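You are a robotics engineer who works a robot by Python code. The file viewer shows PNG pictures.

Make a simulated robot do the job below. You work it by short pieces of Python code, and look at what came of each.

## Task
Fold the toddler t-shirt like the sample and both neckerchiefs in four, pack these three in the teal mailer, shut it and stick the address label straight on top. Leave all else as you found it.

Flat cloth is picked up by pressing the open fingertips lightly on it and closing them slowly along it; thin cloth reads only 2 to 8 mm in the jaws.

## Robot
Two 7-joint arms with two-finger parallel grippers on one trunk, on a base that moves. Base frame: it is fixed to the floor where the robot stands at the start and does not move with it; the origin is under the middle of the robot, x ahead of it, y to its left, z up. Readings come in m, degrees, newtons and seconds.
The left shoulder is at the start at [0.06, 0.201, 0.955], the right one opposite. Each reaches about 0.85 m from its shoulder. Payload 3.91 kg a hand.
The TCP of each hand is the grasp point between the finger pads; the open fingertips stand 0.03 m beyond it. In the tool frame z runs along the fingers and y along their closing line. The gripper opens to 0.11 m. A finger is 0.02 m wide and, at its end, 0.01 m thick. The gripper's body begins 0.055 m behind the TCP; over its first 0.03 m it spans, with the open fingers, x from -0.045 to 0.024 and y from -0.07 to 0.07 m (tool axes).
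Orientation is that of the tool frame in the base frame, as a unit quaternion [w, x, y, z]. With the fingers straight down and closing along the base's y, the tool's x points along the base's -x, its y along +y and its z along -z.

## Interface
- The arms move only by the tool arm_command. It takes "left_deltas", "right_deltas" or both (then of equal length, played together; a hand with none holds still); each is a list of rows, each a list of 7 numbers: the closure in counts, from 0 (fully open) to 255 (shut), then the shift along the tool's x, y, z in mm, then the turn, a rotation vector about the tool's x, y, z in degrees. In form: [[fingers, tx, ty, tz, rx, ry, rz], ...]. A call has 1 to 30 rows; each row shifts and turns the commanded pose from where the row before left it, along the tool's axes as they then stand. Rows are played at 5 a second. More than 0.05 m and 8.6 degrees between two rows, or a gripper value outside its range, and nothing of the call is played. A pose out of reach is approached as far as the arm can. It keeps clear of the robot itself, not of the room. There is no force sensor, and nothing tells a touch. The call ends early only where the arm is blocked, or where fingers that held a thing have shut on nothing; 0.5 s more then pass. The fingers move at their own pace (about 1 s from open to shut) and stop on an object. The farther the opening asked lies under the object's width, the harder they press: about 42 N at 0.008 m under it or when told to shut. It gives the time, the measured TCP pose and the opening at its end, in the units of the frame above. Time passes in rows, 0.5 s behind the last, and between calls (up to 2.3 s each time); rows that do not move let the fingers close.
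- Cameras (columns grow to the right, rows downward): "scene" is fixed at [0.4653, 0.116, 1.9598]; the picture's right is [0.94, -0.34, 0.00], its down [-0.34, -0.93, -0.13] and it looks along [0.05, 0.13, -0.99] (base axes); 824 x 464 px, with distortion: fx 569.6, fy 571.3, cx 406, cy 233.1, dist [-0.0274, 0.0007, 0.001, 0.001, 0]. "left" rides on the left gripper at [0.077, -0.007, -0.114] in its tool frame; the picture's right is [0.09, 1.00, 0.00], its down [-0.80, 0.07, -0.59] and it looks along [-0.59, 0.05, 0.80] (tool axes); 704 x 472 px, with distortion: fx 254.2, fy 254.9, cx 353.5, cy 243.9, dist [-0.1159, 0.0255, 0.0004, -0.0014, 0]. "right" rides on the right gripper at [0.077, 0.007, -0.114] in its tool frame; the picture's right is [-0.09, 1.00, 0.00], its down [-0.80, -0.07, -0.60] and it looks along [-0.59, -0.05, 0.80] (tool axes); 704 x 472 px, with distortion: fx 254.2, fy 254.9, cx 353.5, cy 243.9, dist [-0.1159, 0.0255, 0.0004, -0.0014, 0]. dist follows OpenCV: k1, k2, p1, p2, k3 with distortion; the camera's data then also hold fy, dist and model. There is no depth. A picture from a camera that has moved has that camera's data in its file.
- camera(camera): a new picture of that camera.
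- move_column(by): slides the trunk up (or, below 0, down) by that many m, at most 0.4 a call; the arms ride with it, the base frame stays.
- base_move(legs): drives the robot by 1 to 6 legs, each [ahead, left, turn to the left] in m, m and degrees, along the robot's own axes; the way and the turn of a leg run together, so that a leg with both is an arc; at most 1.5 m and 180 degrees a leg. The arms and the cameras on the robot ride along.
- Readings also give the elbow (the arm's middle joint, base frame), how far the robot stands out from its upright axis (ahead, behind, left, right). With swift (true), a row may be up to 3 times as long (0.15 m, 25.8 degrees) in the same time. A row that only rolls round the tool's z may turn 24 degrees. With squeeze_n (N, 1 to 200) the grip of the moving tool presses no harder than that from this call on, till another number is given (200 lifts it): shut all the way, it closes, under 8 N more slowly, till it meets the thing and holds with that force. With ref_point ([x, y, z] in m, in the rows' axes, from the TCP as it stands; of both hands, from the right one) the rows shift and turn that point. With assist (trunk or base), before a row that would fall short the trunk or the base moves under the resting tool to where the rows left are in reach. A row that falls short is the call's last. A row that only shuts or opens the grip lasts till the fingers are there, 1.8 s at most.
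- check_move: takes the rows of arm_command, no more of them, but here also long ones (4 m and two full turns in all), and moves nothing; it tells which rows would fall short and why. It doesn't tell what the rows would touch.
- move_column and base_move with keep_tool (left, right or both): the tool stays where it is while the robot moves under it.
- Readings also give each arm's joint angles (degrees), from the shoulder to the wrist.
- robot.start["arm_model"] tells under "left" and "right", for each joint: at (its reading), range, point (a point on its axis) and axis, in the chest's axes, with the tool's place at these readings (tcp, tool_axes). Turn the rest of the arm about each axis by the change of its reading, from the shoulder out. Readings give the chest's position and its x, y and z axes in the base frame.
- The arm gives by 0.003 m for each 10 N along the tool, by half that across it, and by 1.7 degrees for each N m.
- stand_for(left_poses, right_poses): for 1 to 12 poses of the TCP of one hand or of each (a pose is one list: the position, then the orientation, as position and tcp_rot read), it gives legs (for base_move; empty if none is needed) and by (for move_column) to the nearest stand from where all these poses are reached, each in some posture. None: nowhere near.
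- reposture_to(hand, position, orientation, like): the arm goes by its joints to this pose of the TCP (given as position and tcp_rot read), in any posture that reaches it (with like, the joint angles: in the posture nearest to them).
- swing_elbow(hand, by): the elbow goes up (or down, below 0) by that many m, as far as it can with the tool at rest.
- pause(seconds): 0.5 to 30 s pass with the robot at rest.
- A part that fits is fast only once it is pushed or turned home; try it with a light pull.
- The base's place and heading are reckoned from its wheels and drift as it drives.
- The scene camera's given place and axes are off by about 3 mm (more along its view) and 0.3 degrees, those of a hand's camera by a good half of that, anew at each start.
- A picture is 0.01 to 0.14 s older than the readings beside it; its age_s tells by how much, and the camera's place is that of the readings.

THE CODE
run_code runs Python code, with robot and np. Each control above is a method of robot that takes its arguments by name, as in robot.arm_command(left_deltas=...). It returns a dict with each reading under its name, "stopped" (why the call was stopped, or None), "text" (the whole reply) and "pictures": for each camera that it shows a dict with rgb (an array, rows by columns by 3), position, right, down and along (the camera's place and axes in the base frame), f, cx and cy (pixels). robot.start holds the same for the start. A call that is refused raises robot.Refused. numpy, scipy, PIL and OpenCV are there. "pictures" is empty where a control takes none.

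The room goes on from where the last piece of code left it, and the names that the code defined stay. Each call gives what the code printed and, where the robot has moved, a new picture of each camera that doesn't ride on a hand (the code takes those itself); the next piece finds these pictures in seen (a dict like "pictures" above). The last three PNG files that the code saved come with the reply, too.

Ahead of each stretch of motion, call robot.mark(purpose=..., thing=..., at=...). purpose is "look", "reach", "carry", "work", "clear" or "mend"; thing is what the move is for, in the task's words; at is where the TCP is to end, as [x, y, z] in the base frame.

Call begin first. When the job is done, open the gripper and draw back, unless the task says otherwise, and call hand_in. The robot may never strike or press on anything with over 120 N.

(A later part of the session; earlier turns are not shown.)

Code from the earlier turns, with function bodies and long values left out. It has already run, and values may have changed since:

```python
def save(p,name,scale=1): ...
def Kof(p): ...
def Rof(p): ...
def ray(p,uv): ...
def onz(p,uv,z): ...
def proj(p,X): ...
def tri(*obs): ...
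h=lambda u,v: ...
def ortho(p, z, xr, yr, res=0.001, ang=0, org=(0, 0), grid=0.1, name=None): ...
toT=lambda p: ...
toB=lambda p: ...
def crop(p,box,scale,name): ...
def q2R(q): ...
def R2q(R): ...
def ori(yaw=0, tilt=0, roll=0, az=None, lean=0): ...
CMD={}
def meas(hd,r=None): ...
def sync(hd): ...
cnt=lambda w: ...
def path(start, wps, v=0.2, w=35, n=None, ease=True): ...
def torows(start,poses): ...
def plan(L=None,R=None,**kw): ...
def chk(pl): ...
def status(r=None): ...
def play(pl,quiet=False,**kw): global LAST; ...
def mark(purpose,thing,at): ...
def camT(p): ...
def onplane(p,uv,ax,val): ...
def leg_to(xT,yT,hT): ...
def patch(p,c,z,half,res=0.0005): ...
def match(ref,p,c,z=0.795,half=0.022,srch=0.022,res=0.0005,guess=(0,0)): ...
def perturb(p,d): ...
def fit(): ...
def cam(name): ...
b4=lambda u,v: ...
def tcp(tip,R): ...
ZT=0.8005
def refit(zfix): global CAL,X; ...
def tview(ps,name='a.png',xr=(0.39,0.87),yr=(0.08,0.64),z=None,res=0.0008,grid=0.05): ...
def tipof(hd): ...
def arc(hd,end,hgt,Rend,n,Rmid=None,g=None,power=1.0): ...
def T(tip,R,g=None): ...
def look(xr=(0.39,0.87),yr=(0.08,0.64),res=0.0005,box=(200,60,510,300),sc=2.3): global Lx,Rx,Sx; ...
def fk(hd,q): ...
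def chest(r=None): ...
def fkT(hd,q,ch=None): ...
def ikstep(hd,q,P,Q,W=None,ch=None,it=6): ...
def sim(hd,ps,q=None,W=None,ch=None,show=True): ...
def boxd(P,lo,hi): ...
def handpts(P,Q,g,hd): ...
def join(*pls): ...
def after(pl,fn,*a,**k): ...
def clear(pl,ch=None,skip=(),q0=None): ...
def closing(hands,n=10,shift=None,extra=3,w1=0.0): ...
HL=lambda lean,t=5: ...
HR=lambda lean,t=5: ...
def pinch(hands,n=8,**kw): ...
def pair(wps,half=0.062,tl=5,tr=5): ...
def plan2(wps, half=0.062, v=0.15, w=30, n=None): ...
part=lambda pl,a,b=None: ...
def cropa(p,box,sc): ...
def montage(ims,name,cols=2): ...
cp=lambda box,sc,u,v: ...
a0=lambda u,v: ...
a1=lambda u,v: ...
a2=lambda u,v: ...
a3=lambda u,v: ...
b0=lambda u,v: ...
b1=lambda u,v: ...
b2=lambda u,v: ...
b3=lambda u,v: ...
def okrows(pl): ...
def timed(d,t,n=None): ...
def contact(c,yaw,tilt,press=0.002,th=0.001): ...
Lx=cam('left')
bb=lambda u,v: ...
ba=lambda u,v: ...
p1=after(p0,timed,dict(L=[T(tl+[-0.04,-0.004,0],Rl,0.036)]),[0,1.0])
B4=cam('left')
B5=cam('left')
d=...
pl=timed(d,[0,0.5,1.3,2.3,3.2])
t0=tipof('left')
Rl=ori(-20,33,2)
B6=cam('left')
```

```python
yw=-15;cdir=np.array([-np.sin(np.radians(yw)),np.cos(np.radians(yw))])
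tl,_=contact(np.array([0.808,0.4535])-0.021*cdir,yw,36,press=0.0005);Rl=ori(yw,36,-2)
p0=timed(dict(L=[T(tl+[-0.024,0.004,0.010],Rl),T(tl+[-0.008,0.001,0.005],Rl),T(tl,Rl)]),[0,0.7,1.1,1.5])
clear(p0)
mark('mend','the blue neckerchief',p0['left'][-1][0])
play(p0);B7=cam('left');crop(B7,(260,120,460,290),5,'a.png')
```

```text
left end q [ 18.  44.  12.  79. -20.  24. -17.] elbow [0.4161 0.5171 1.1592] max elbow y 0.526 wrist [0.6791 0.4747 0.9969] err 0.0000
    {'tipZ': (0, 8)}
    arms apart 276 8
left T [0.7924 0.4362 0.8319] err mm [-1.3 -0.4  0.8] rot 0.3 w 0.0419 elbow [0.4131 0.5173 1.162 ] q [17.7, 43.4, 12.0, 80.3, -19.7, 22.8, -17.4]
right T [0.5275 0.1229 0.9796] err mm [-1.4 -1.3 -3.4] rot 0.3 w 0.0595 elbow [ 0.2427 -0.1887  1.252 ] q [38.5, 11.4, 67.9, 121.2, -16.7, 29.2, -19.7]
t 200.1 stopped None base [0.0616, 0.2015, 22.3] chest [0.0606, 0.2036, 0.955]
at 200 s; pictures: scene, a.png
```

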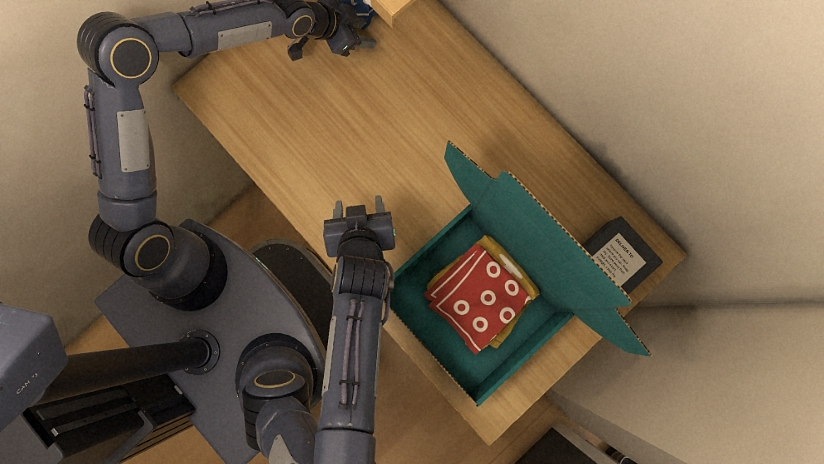

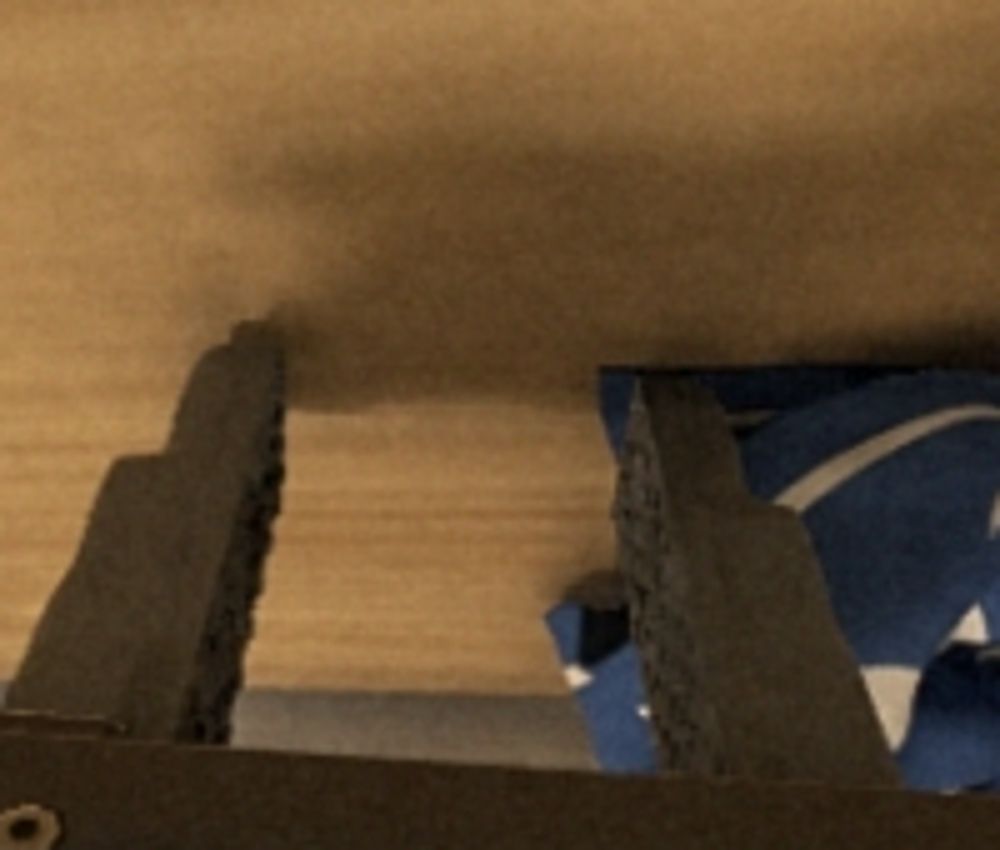

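```python
p1=timed(dict(L=[T(tl+[-0.003,-0.006,-0.0008],Rl),T(tl+[-0.07,-0.115,-0.0008],Rl)]),[0,0.3,2.0])
clear(p1)
mark('mend','the blue neckerchief',p1['left'][-1][0])
play(p1);B8=cam('left');Sx=cam('scene');Rx=cam('right');crop(B8,(260,100,560,290),4,'a.png')
ortho(Sx,ZT+0.004,(0.62,1.0),(0.2,0.62),res=0.0005,grid=0.05,name='b.png');crop(Rx,(200,100,500,290),4,'c.png')
```

```text
left end q [ -8.  38.  -7. 100. -22.   9.   3.] elbow [0.3986 0.43   1.2153] max elbow y 0.516 wrist [0.6091 0.3597 0.9961] err 0.0000
    {'tipZ': (-1, 1)}
    arms apart 164 10
left T [0.7239 0.3213 0.8316] err mm [ 0.2 -0.4  1.3] rot 0.7 w 0.0419 elbow [0.3967 0.4268 1.218 ] q [-9.2, 37.7, -8.6, 100.5, -21.9, 8.3, 2.9]
right T [0.5276 0.1226 0.9796] err mm [-1.3 -1.6 -3.4] rot 0.3 w 0.0595 elbow [ 0.2436 -0.1891  1.252 ] q [38.4, 11.4, 67.8, 121.1, -16.8, 29.2, -19.7]
t 202.7 stopped None base [0.0616, 0.2016, 22.3] chest [0.0606, 0.2033, 0.955]
at 203 s; pictures: scene, a.png, b.png, c.png
```

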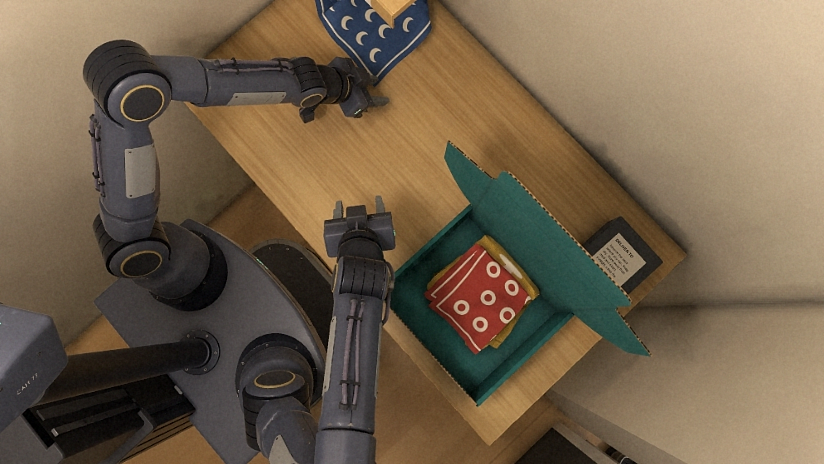

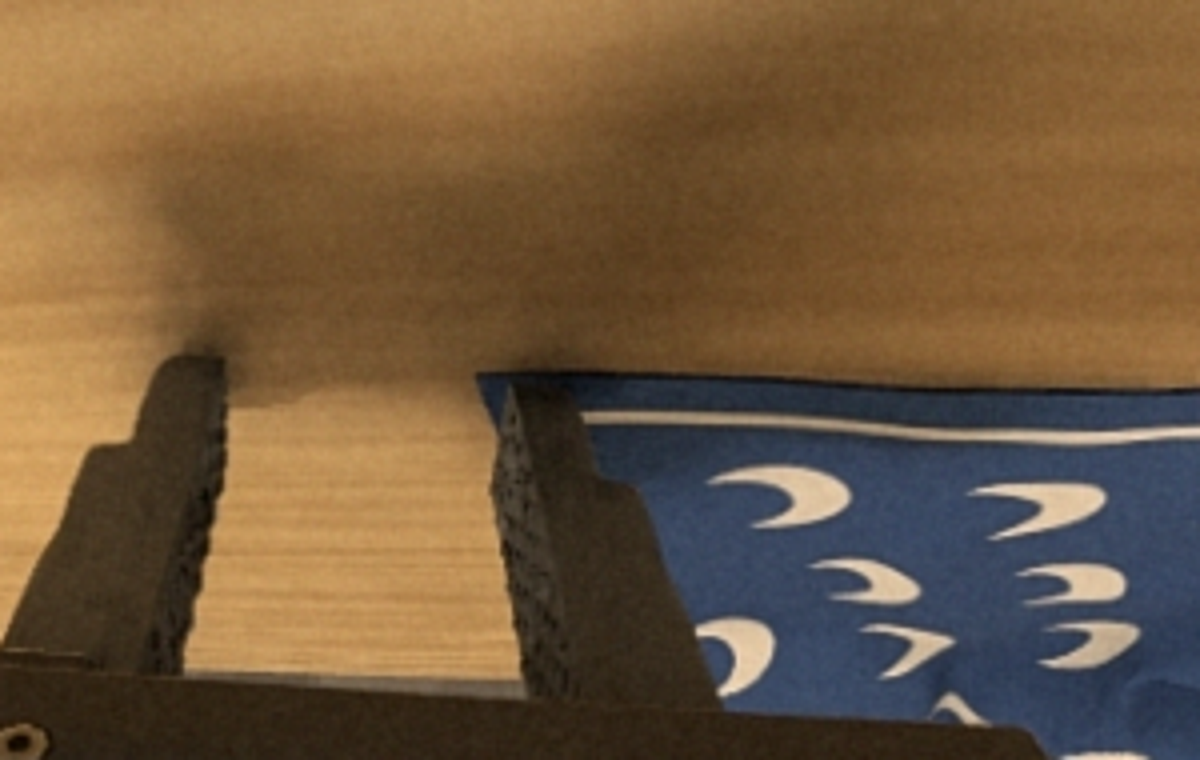

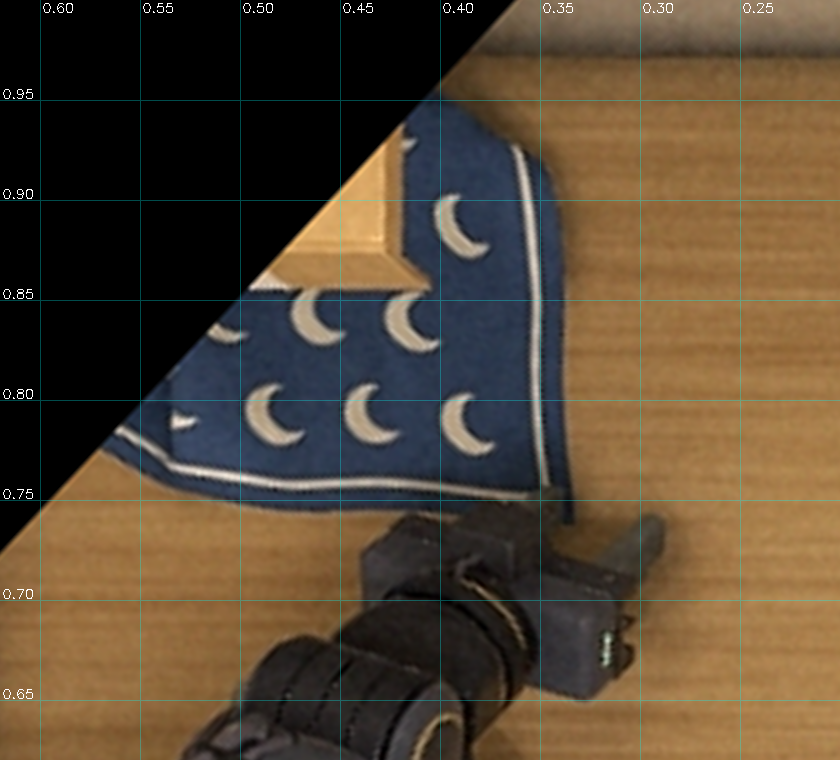

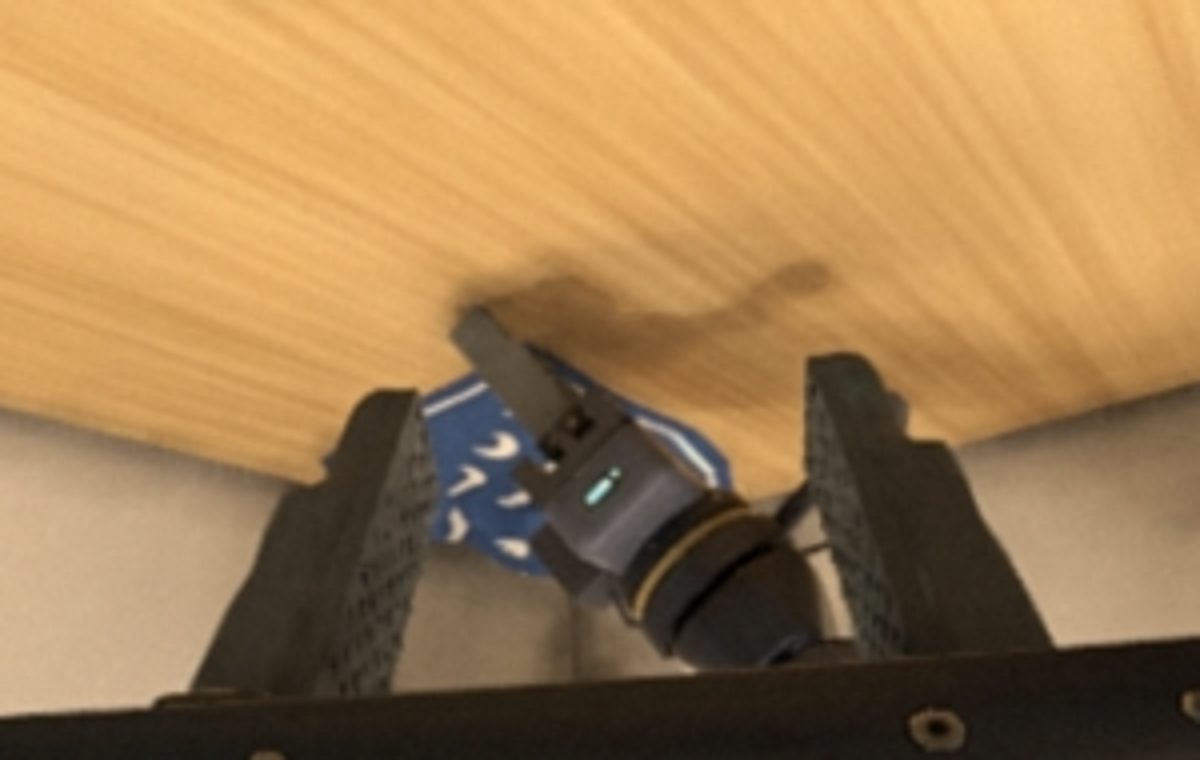

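```python
def dragpose(c,yaw,tilt,press=0.0013,roll=-2,g=0.042):
    cdir=np.array([-np.sin(np.radians(yaw)),np.cos(np.radians(yaw))])
    t,_=contact(np.array(c)-g/2*cdir,yaw,tilt,press=press);return T(t,ori(yaw,tilt,roll))
d=dict(L=[dragpose((0.60,0.295),-12,25),dragpose((0.462,0.262),-8,14)],
       R=[T((0.52,0.07,0.965),ori(38,25),0.045),T((0.48,0.04,0.96),ori(20,10),0.038)])
pl=timed(d,[0,1.4,2.8]);clear(pl);chk(pl)
```

```text
left end q [-59.  25. -33. 133. -19.  22.  36.] elbow [0.2644 0.3565 1.2853] max elbow y 0.424 wrist [0.4136 0.2558 1.0305] err 0.0000
    {'tipZ': (-1, 11)}
right end q [ 37.   3.  68. 115. -24.  66.  20.] elbow [ 0.2052 -0.1623  1.2685] max elbow y -0.154 wrist [0.4417 0.026  1.1914] err 0.0000
    {}
    arms apart 105 14
rows [15, 15] every row is in reach
at 203 s; pictures: scene
```

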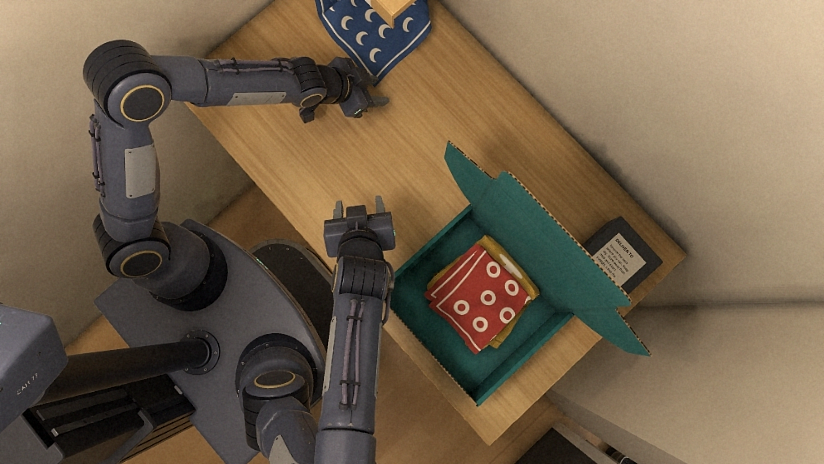

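```python
mark('work','the blue neckerchief',pl['left'][-1][0])
play(pl);look(box=(200,100,704,330),sc=1.6,xr=(0.4,0.95),yr=(0.12,0.64),res=0.0006)
```

```text
left T [0.4629 0.2404 0.8333] err mm [ 1.2 -1.5  1.6] rot 0.9 w 0.0419 elbow [0.2593 0.3521 1.286 ] q [-62.0, 25.2, -35.6, 133.4, -18.5, 21.8, 35.9]
right T [0.4739 0.0368 0.9855] err mm [-1.2 -1.5 -4. ] rot 0.5 w 0.0374 elbow [ 0.1991 -0.1579  1.27  ] q [38.6, 1.8, 68.8, 116.1, -23.0, 64.7, 18.4]
t 207.1 stopped None base [0.0616, 0.2016, 22.3] chest [0.0602, 0.2029, 0.955]
at 207 s; pictures: scene, a.png, b.png
```

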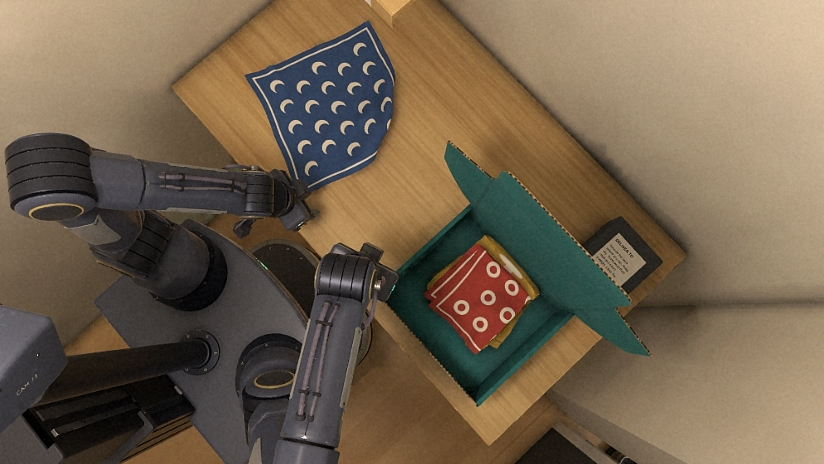

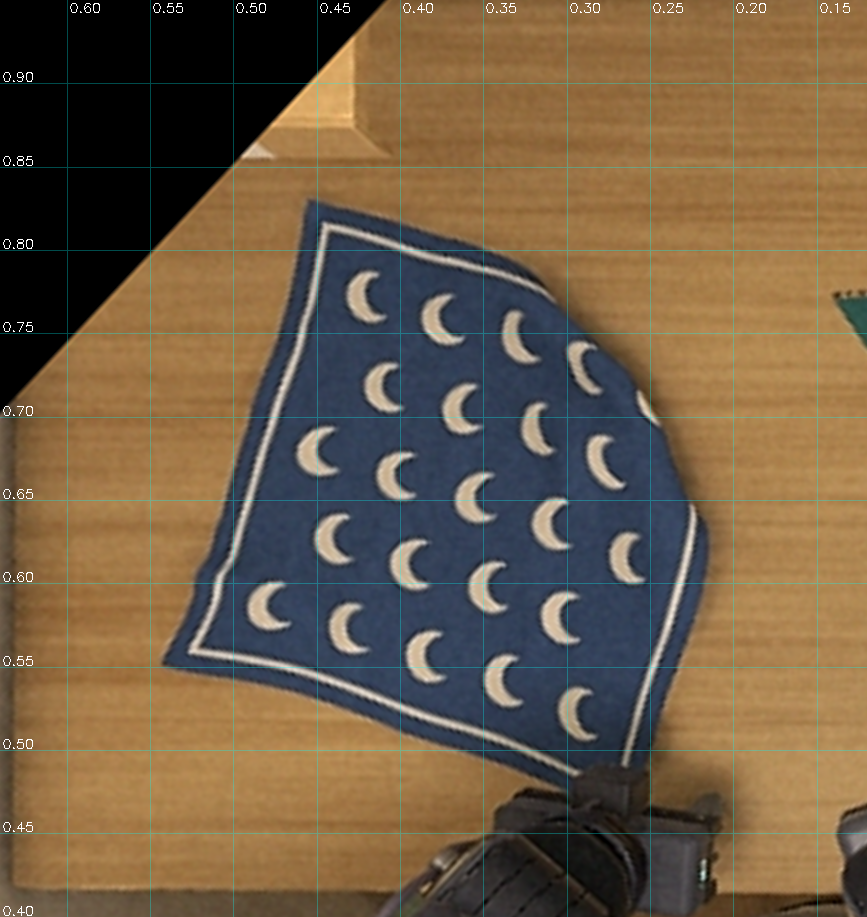

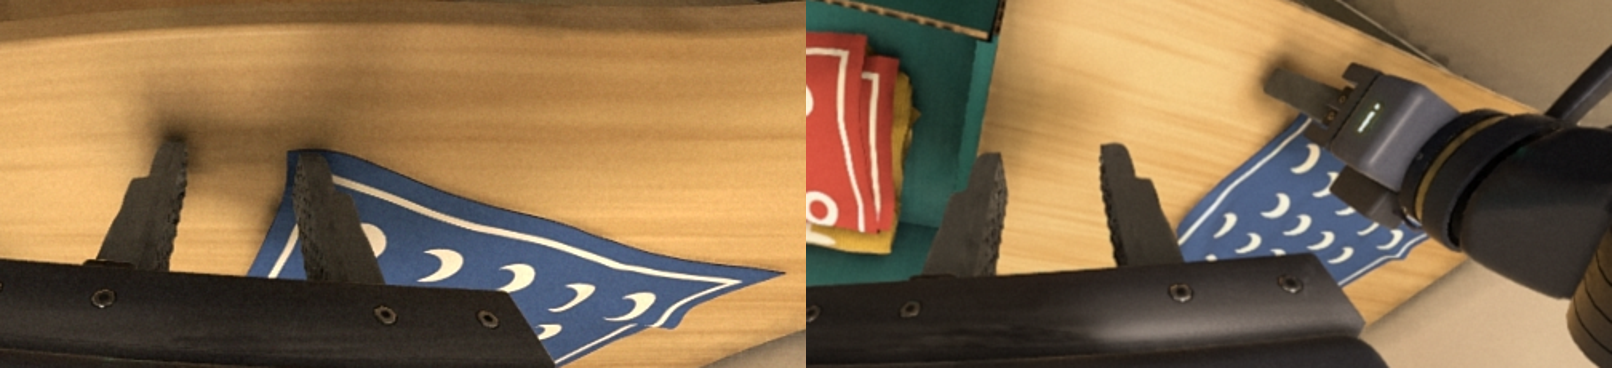

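```python
print(onz(Lx,cp((200,100),1.6,288,150),ZT+0.001),onz(Lx,cp((200,100),1.6,786,272),ZT+0.001))
t0=tipof('left')
d=dict(L=[T(t0+[0,0.003,0.025],ori(-4,12,0),0.042),T((0.50,0.38,ZT+0.06),ori(30,6),0.04),T((0.555,0.51,ZT+0.045),ori(66,3),0.038),T((0.562,0.526,ZT+0.02),ori(72,3),0.038)],
       R=[T((0.48,0.045,0.962),ori(22,10),0.038),T((0.478,0.13,0.93),ori(42,8),0.038),T((0.477,0.25,ZT+0.05),ori(65,4),0.038),T((0.4775,0.265,ZT+0.02),ori(69,3),0.038)])
pl=timed(d,[0,0.4,1.4,2.5,3.0]);clear(pl);chk(pl)
```

```text
[0.4635 0.2565 0.8015] [0.5532 0.548  0.8015]
left end q [-24.  30. -55. 102.   5.  48.  45.] elbow [0.347  0.3991 1.2537] max elbow y 0.416 wrist [0.5583 0.5143 1.0552] err 0.0000
    {'tipZ': (7, 0)}
right end q [-12.  58.  52. 100. -58.  70.  21.] elbow [ 0.4697 -0.045   1.1456] max elbow y -0.045 wrist [0.4731 0.2535 1.0552] err 0.0000
    {'tipZ': (19, 15)}
    arms apart 86 2
rows [16, 16] every row is in reach
at 207 s; pictures: scene
```

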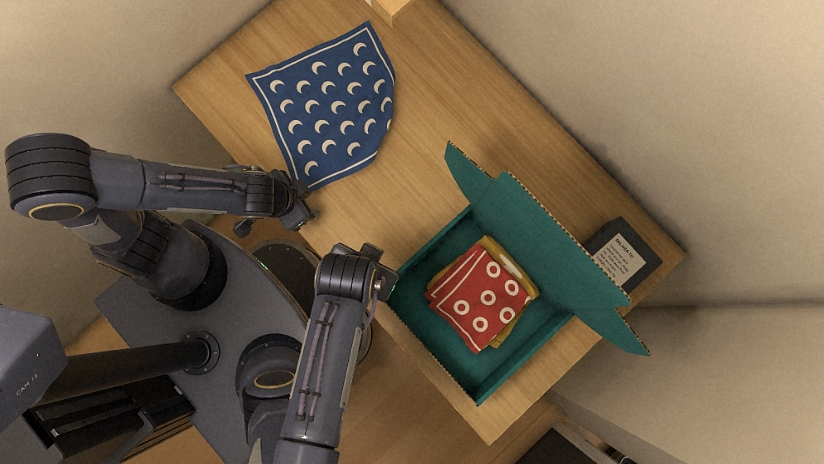

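```python
mark('reach','the blue neckerchief',pl['left'][-1][0])
play(pl);Lx=cam('left');Rx=cam('right')
montage([ortho(Lx,ZT+0.002,(0.51,0.62),(0.47,0.58),res=0.00017,grid=0.01),ortho(Rx,ZT+0.002,(0.43,0.54),(0.21,0.32),res=0.00017,grid=0.01)],'a.png')
```

```text
left T [0.5613 0.5242 0.8482] err mm [-0.2 -0.3 -2.3] rot 0.2 w 0.039 elbow [0.3434 0.4021 1.255 ] q [-24.6, 29.6, -53.9, 103.2, 3.8, 47.6, 46.3]
right T [0.4763 0.2629 0.8467] err mm [-0.7 -0.6 -3.8] rot 0.1 w 0.0374 elbow [ 0.4714 -0.0465  1.144 ] q [-11.3, 57.6, 53.0, 101.3, -58.8, 70.0, 21.5]
t 211.2 stopped None base [0.0616, 0.2016, 22.3] chest [0.0608, 0.2043, 0.9545]
at 211 s; pictures: scene, a.png
```

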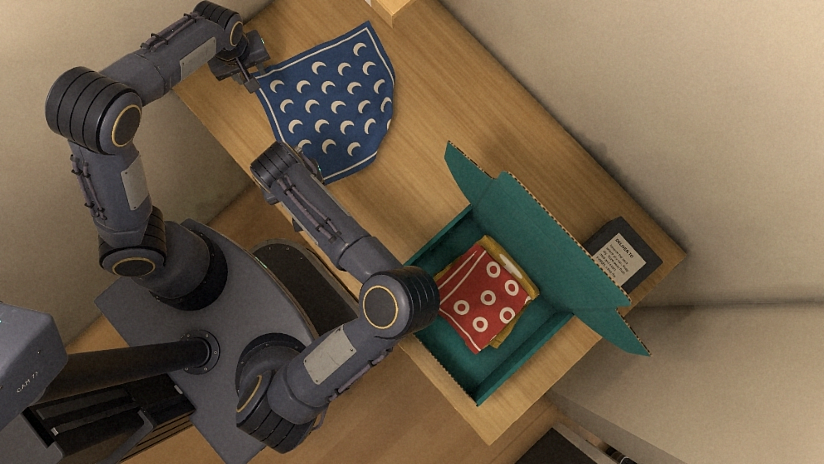

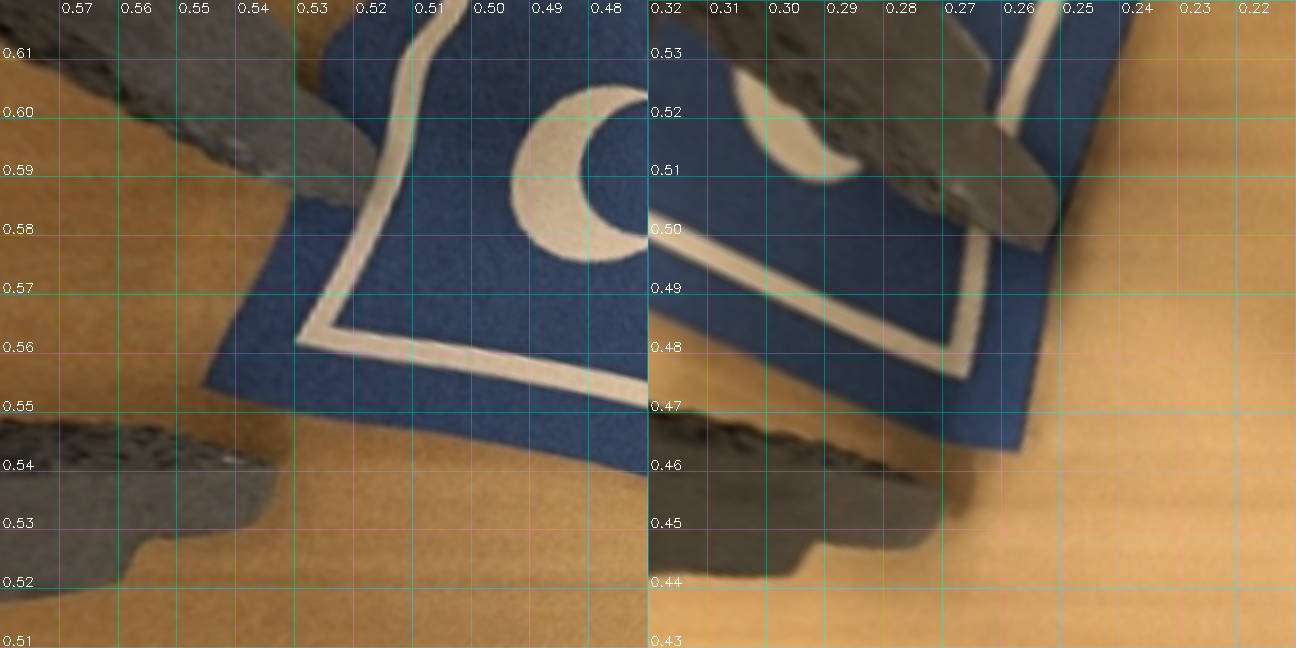

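```python
def resync():
    for hd in('left','right'): CMD[hd][0]=meas(hd)[0]
resync()
Rl=ori(72,3,az=-18,lean=1.5);Rr=ori(70,3,az=-20,lean=1.5)
pl=timed(dict(L=[T((0.565,0.525,0.7998),Rl,0.039)],R=[T((0.480,0.266,0.7998),Rr,0.039)]),[0,0.7])
mark('work','the blue neckerchief',pl['left'][-1][0])
play(pl);pinch(['left','right'],n=8)
look(box=(250,130,460,280),sc=3.6,xr=(0.4,0.95),yr=(0.12,0.64),res=0.0009)
```

```text
left T [0.5633 0.5237 0.8311] err mm [-0.4 -0.1  1.4] rot 0.2 w 0.039 elbow [0.3525 0.4059 1.25  ] q [-21.6, 30.7, -51.6, 104.4, 6.1, 43.8, 44.4]
right T [0.4789 0.2648 0.8312] err mm [ 0.2 -0.   1.5] rot 0.2 w 0.0374 elbow [ 0.4735 -0.0388  1.14  ] q [-12.2, 58.8, 50.9, 101.9, -61.6, 68.2, 22.2]
t 212.7 stopped None base [0.0616, 0.2015, 22.3] chest [0.0605, 0.2041, 0.9546]
left T [0.5635 0.5237 0.8314] err mm [-0.3 -0.   1.3] rot 0.3 w 0.0022 elbow [0.3516 0.4063 1.25  ] q [-21.7, 30.6, -51.6, 104.5, 6.1, 43.6, 44.4]
right T [0.4786 0.2651 0.8314] err mm [-0.1  0.3  1.3] rot 0.2 w 0.0019 elbow [ 0.4738 -0.0378  1.14  ] q [-12.5, 58.9, 50.7, 101.7, -61.5, 68.4, 22.0]
t 221.5 stopped None base [0.0616, 0.2015, 22.3] chest [0.0603, 0.204, 0.9545]
at 222 s; pictures: scene, a.png, b.png
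```

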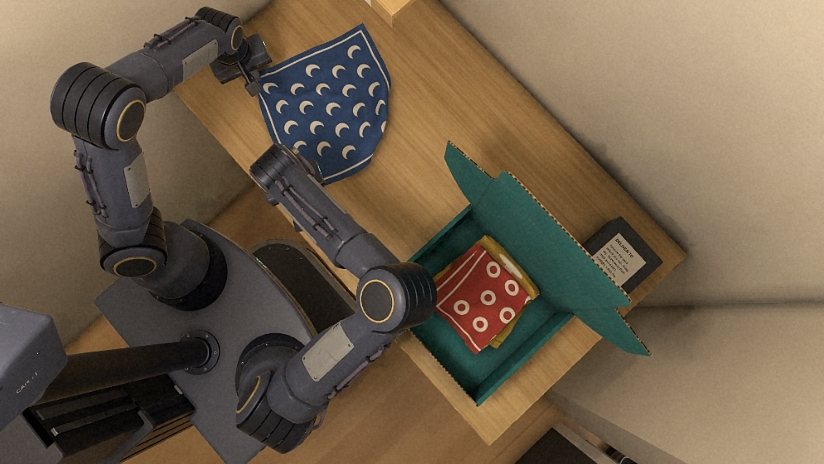

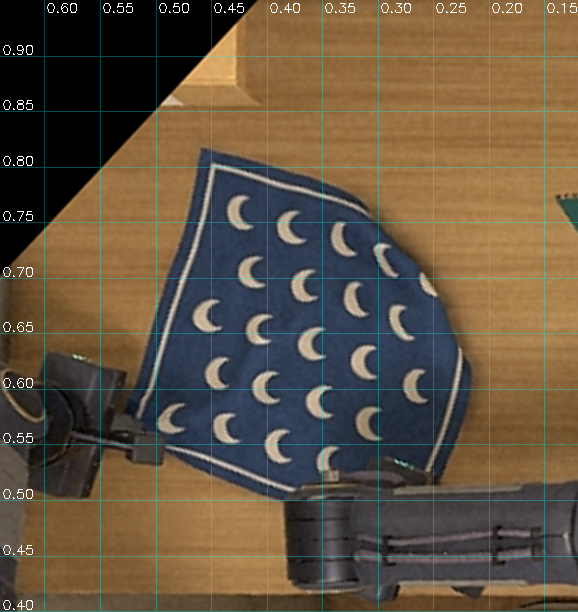

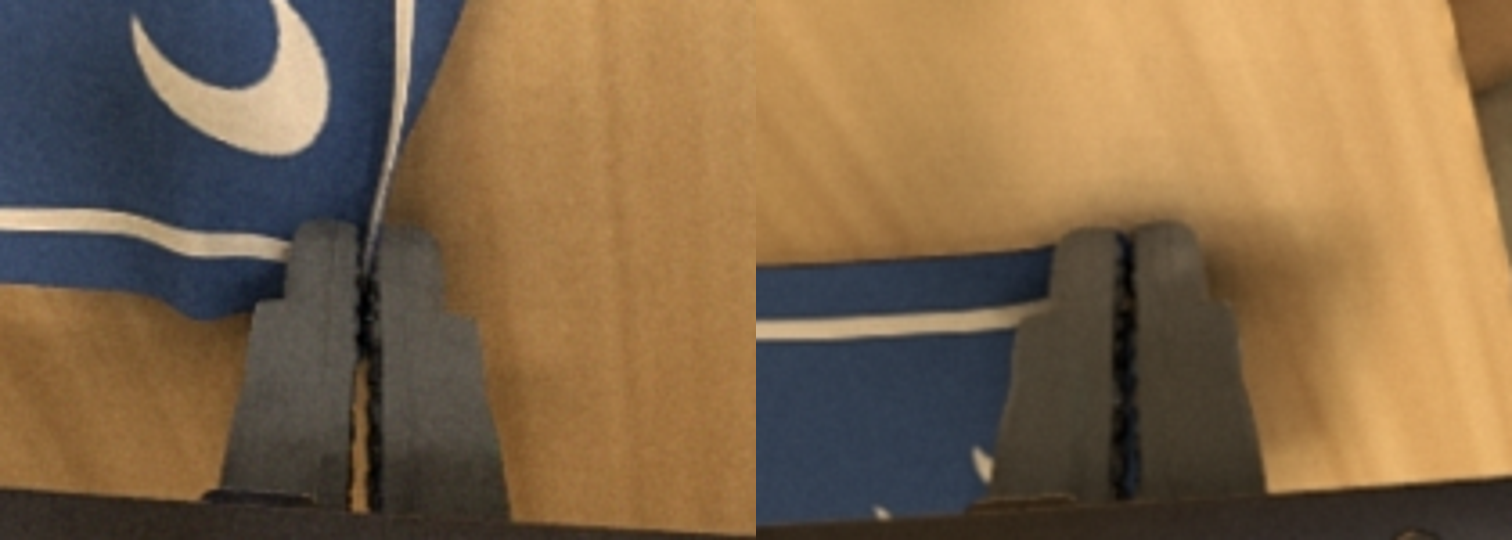

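```python
def pp(c,ang,z,tl,rl,tr,rr,sep=0.268):
    u=np.array([np.cos(np.radians(ang)),np.sin(np.radians(ang))]);a=np.array(c)+u*sep/2;b=np.array(c)-u*sep/2
    return T((*a,z),ori(ang,tl,rl)),T((*b,z),ori(ang,tr,rr))
def pairs(ws): return dict(L=[w[0] for w in ws],R=[w[1] for w in ws])
up=[pp((0.535,0.39),68,0.84,5,0,3,0),pp((0.56,0.365),54,0.91,10,-2,2,5),pp((0.578,0.33),36,0.985,16,-5,2,12),pp((0.582,0.295),17,1.05,21,-8,2,19),pp((0.582,0.272),0,1.10,25,-10,2,24)]
pu=timed(pairs(up),[0,0.5,1.1,1.8,2.5,3.2])
lay=[pp((0.582,0.285),0,1.07,25,-10,2,25),pp((0.582,0.35),0,0.995,23,-8,1,26),pp((0.582,0.45),0,0.922,20,-4,0,28)]
pd=after(pu,timed,pairs(lay),[0,0.5,1.5,2.7])
fo=[pp((0.58,0.405),0,0.91,18,4,0,28),pp((0.58,0.35),0,0.88,14,16,0,30),pp((0.58,0.315),0,0.842,10,28,0,33),pp((0.58,0.303),0,0.8125,8,34,0,34)]
pf=after(join(pu,pd),timed,pairs(fo),[0,0.6,1.3,1.9,2.5])
clear(pu);clear(join(pu,pd));clear(join(pu,pd,pf));chk(join(pu,pd))
```

```text
left end q [-40.  28. -32.  62.   0.  71.   8.] elbow [0.3144 0.3711 1.2697] max elbow y 0.404 wrist [0.6182 0.3127 1.3098] err 0.0000
    {'tipZ': (6, 0), 'shelf': (29, 16)}
right end q [-11.  27.  61.  83. -24.  79.  71.] elbow [ 0.3419 -0.1119  1.2476] max elbow y -0.040 wrist [0.4405 0.1764 1.3145] err 0.0000
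    {'tipZ': (6, 0)}
    arms apart 26 16
left end q [-18.  29. -33.  82.   4.  51. -14.] elbow [0.3469 0.4199 1.2504] max elbow y 0.420 wrist [0.6358 0.4663 1.1423] err 0.0000
    {'tipZ': (6, 0), 'shelf': (28, 22)}
right end q [-31.  55.  45.  83. -41.  52.  85.] elbow [0.4278 0.0335 1.186 ] max elbow y 0.033 wrist [0.448  0.3396 1.1295] err 0.0000
    {'tipZ': (6, 0)}
    arms apart 26 31
left end q [-45.  68. -46.  69. -13.  65.  27.] elbow [0.4123 0.2015 1.1504] max elbow y 0.420 wrist [0.6869 0.1715 1.0054] err 0.0000
    {'bodyZ': (36, 45), 'tipZ': (5, 45), 'shelf': (28, 22), 'lid': (32, 45)}
right end q [ -8.  46.  39. 119. -50.  21.  83.] elbow [ 0.4324 -0.0833  1.1868] max elbow y 0.033 wrist [0.446  0.1716 1.0073] err 0.0000
    {'bodyZ': (38, 45), 'tipZ': (6, 45)}
    arms apart 15 45
rows [32, 32] every row is in reach
at 222 s; pictures: scene
```

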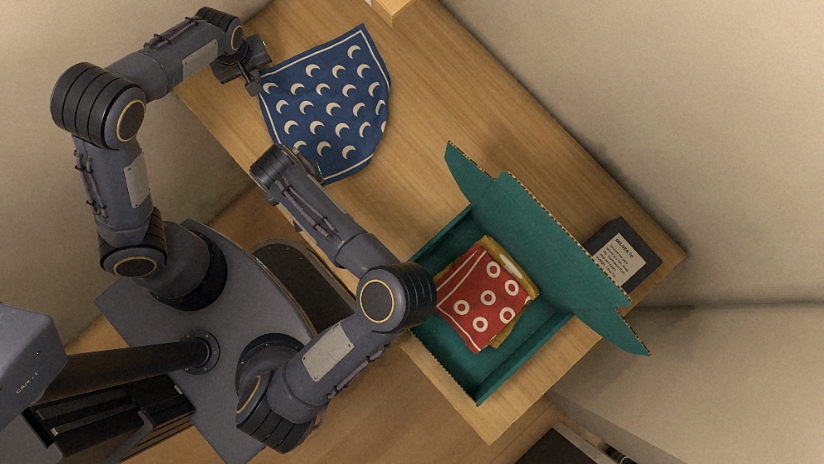

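```python
mark('work','the blue neckerchief',pu['left'][-1][0])
play(pu);look(box=(0,0,704,330),sc=1.15,xr=(0.4,0.85),yr=(0.08,0.56),res=0.0006)
```

```text
left T [0.7026 0.2773 1.1276] err mm [-0.9  0.1  0.8] rot 0.4 w 0.0022 elbow [0.3109 0.3754 1.271 ] q [-40.0, 27.4, -30.5, 62.7, -0.5, 70.8, 8.7]
right T [0.4465 0.2592 1.1269] err mm [-0.5 -0.6 -0.5] rot 0.1 w 0.0019 elbow [ 0.3396 -0.1127  1.248 ] q [-10.9, 26.6, 60.7, 83.5, -23.7, 79.0, 70.8]
t 226.0 stopped None base [0.0616, 0.2015, 22.3] chest [0.0608, 0.2037, 0.9543]
at 226 s; pictures: scene, a.png, b.png
```

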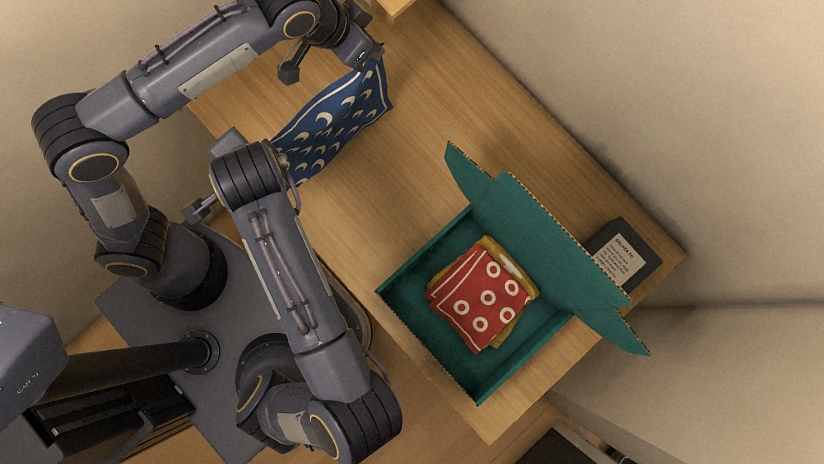

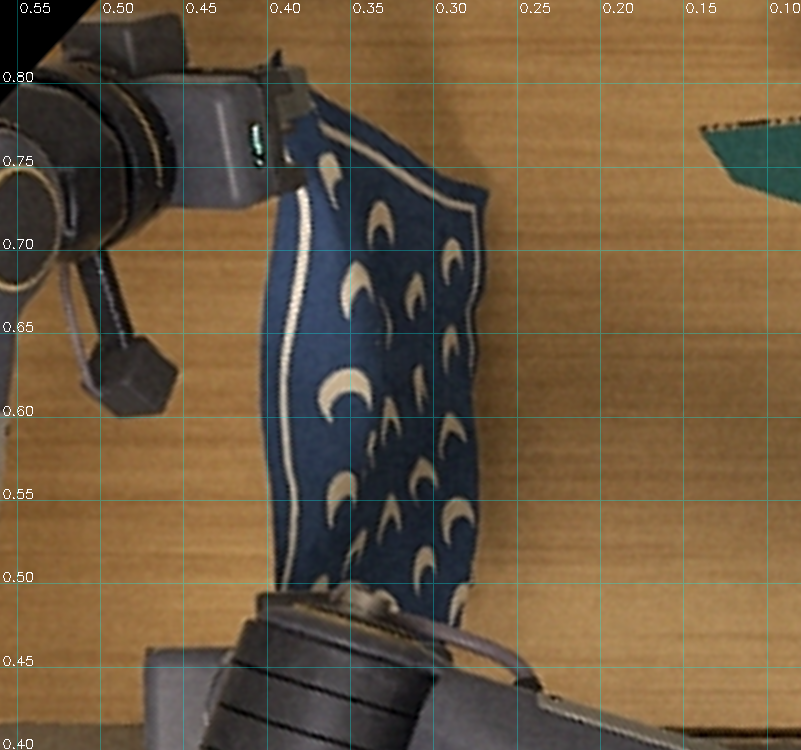

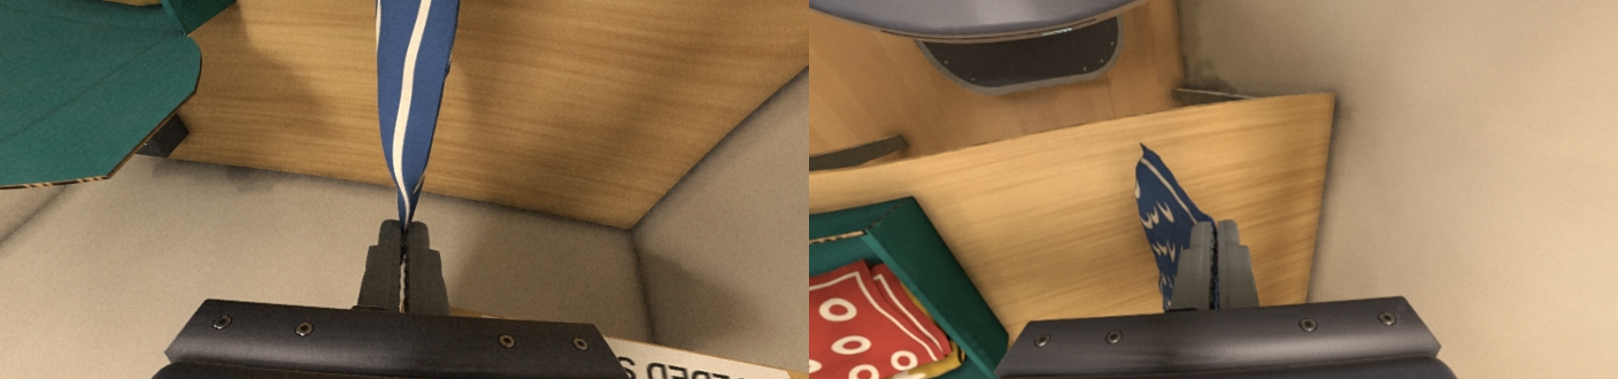

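```python
lay=[pp((0.584,0.285),0,1.072,25,-10,2,25),pp((0.585,0.355),0,1.0,23,-8,1,26),pp((0.585,0.455),0,0.922,20,-4,0,28)]
pd=timed(pairs(lay),[0,0.45,1.4,2.6]);clear(pd)
mark('work','the blue neckerchief',pd['left'][-1][0])
play(pd);look(box=(0,0,704,330),sc=1.15,xr=(0.4,0.85),yr=(0.15,0.6),res=0.0005)
tview([Lx,Rx],'c.png',xr=(0.40,0.80),yr=(0.20,0.55),res=0.0005,z=ZT+0.002,grid=0.05)
```

```text
left end q [-17.  29. -32.  81.   4.  51. -15.] elbow [0.3494 0.4232 1.2485] max elbow y 0.423 wrist [0.6388 0.4713 1.1423] err 0.0000
    {'shelf': (25, 5)}
right end q [-32.  56.  45.  81. -41.  52.  85.] elbow [0.4291 0.0381 1.1832] max elbow y 0.038 wrist [0.451  0.3446 1.1295] err 0.0000
    {}
    arms apart 27 13
left T [0.7081 0.4573 0.9501] err mm [-0.7  0.2 -0. ] rot 0.3 w 0.0022 elbow [0.3463 0.4225 1.25  ] q [-17.4, 28.5, -32.4, 81.4, 4.4, 51.1, -14.9]
right T [0.4515 0.4402 0.9487] err mm [ 0.5 -0.7  0.2] rot 0.2 w 0.0019 elbow [0.4274 0.0362 1.185 ] q [-32.1, 55.4, 44.7, 82.0, -41.6, 52.0, 85.3]
t 230.2 stopped None base [0.0616, 0.2016, 22.3] chest [0.0607, 0.2046, 0.9543]
at 230 s; pictures: scene, a.png, b.png, c.png
```

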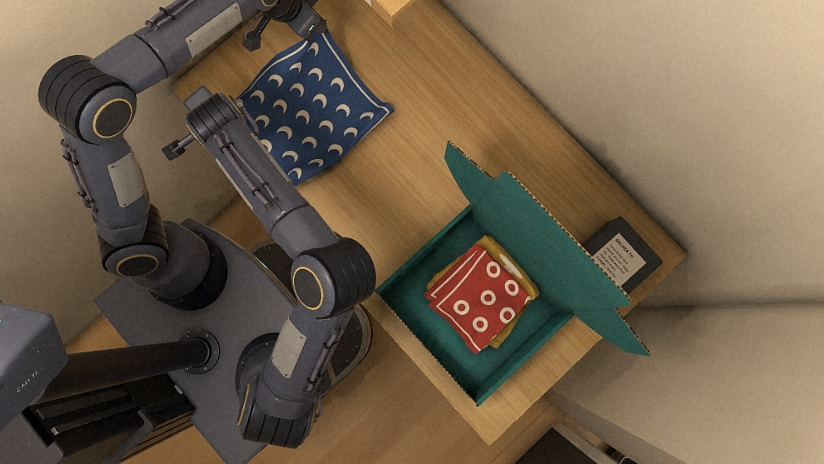

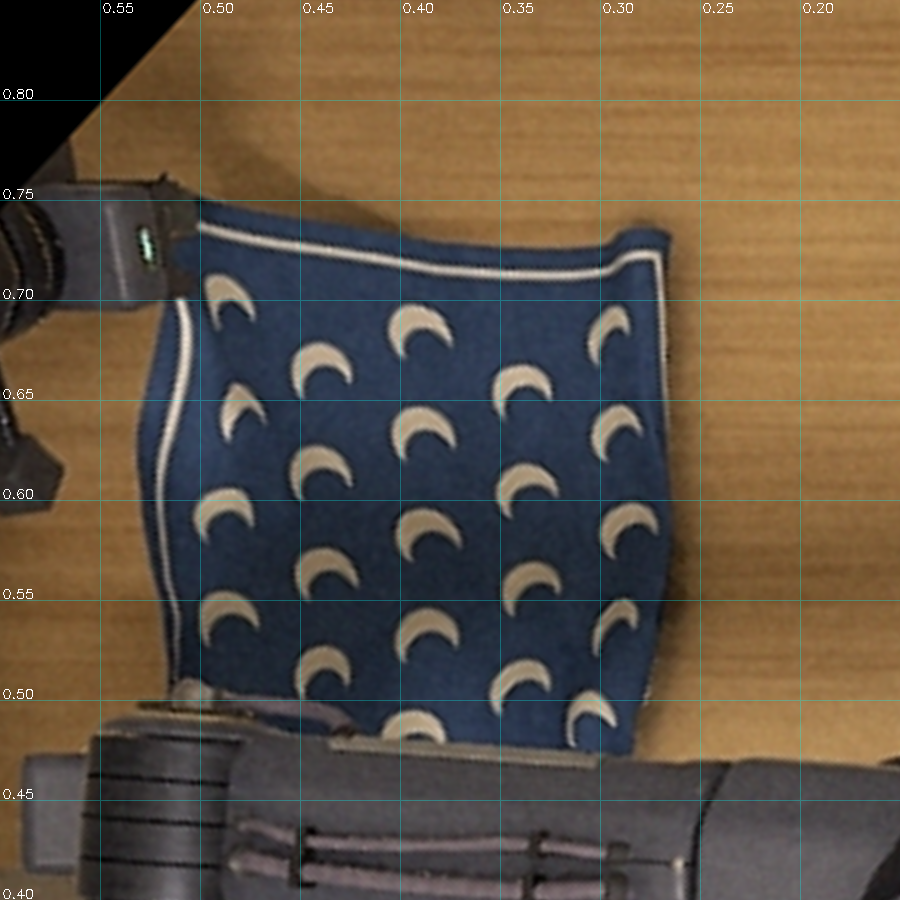

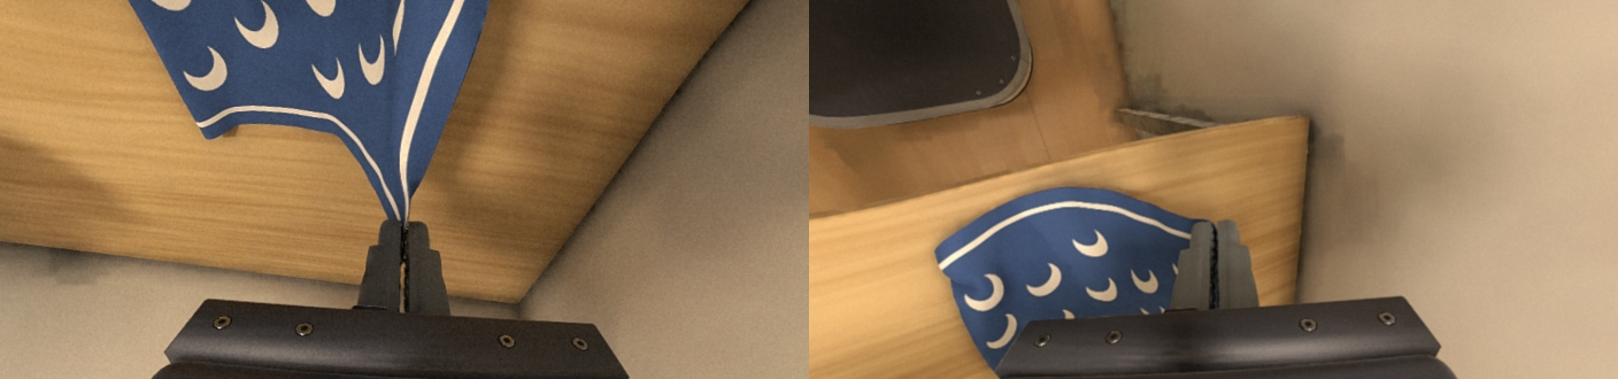

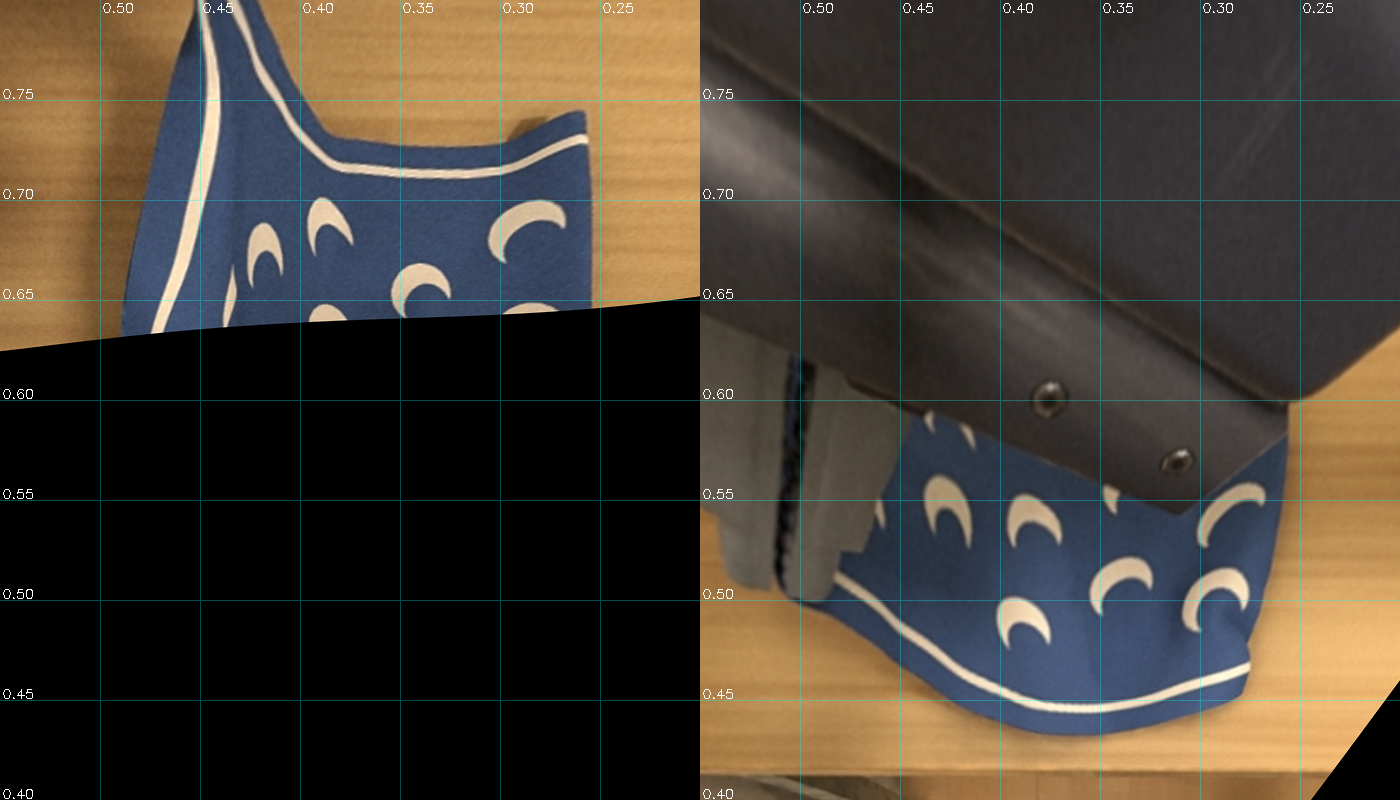

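```python
pd=timed(pairs([pp((0.585,0.485),0,0.922,20,0,0,32),pp((0.585,0.515),0,0.912,20,2,0,36)]),[0,0.6,1.3]);clear(pd);chk(pd)
mark('mend','the blue neckerchief',pd['left'][-1][0])
play(pd);look(box=(0,0,704,330),sc=1.15,xr=(0.4,0.85),yr=(0.15,0.6),res=0.0005)
tview([Lx,Rx],'c.png',xr=(0.40,0.80),yr=(0.20,0.55),res=0.0005,z=ZT+0.002,grid=0.05)
```

```text
left end q [-14.  30. -35.  79.   2.  50. -17.] elbow [0.3574 0.4292 1.243 ] max elbow y 0.429 wrist [0.6387 0.5067 1.1327] err 0.0000
    {}
right end q [-35.  62.  44.  77. -44.  43.  86.] elbow [0.4365 0.071  1.1621] max elbow y 0.071 wrist [0.451  0.3768 1.1021] err 0.0000
    {}
    arms apart 27 0
rows [8, 8] every row is in reach
left T [0.7085 0.5145 0.9405] err mm [-0.2  0.6  0.3] rot 0.3 w 0.0022 elbow [0.3547 0.4298 1.244 ] q [-13.8, 29.6, -34.6, 79.7, 1.4, 49.6, -17.5]
right T [0.4515 0.4966 0.9362] err mm [ 0.5 -0.8 -0.1] rot 0.2 w 0.0019 elbow [0.4361 0.0682 1.163 ] q [-34.8, 61.8, 44.1, 77.7, -44.9, 42.6, 86.7]
t 232.4 stopped None base [0.0616, 0.2015, 22.3] chest [0.0606, 0.2048, 0.9546]
at 232 s; pictures: scene, a.png, b.png, c.png
```

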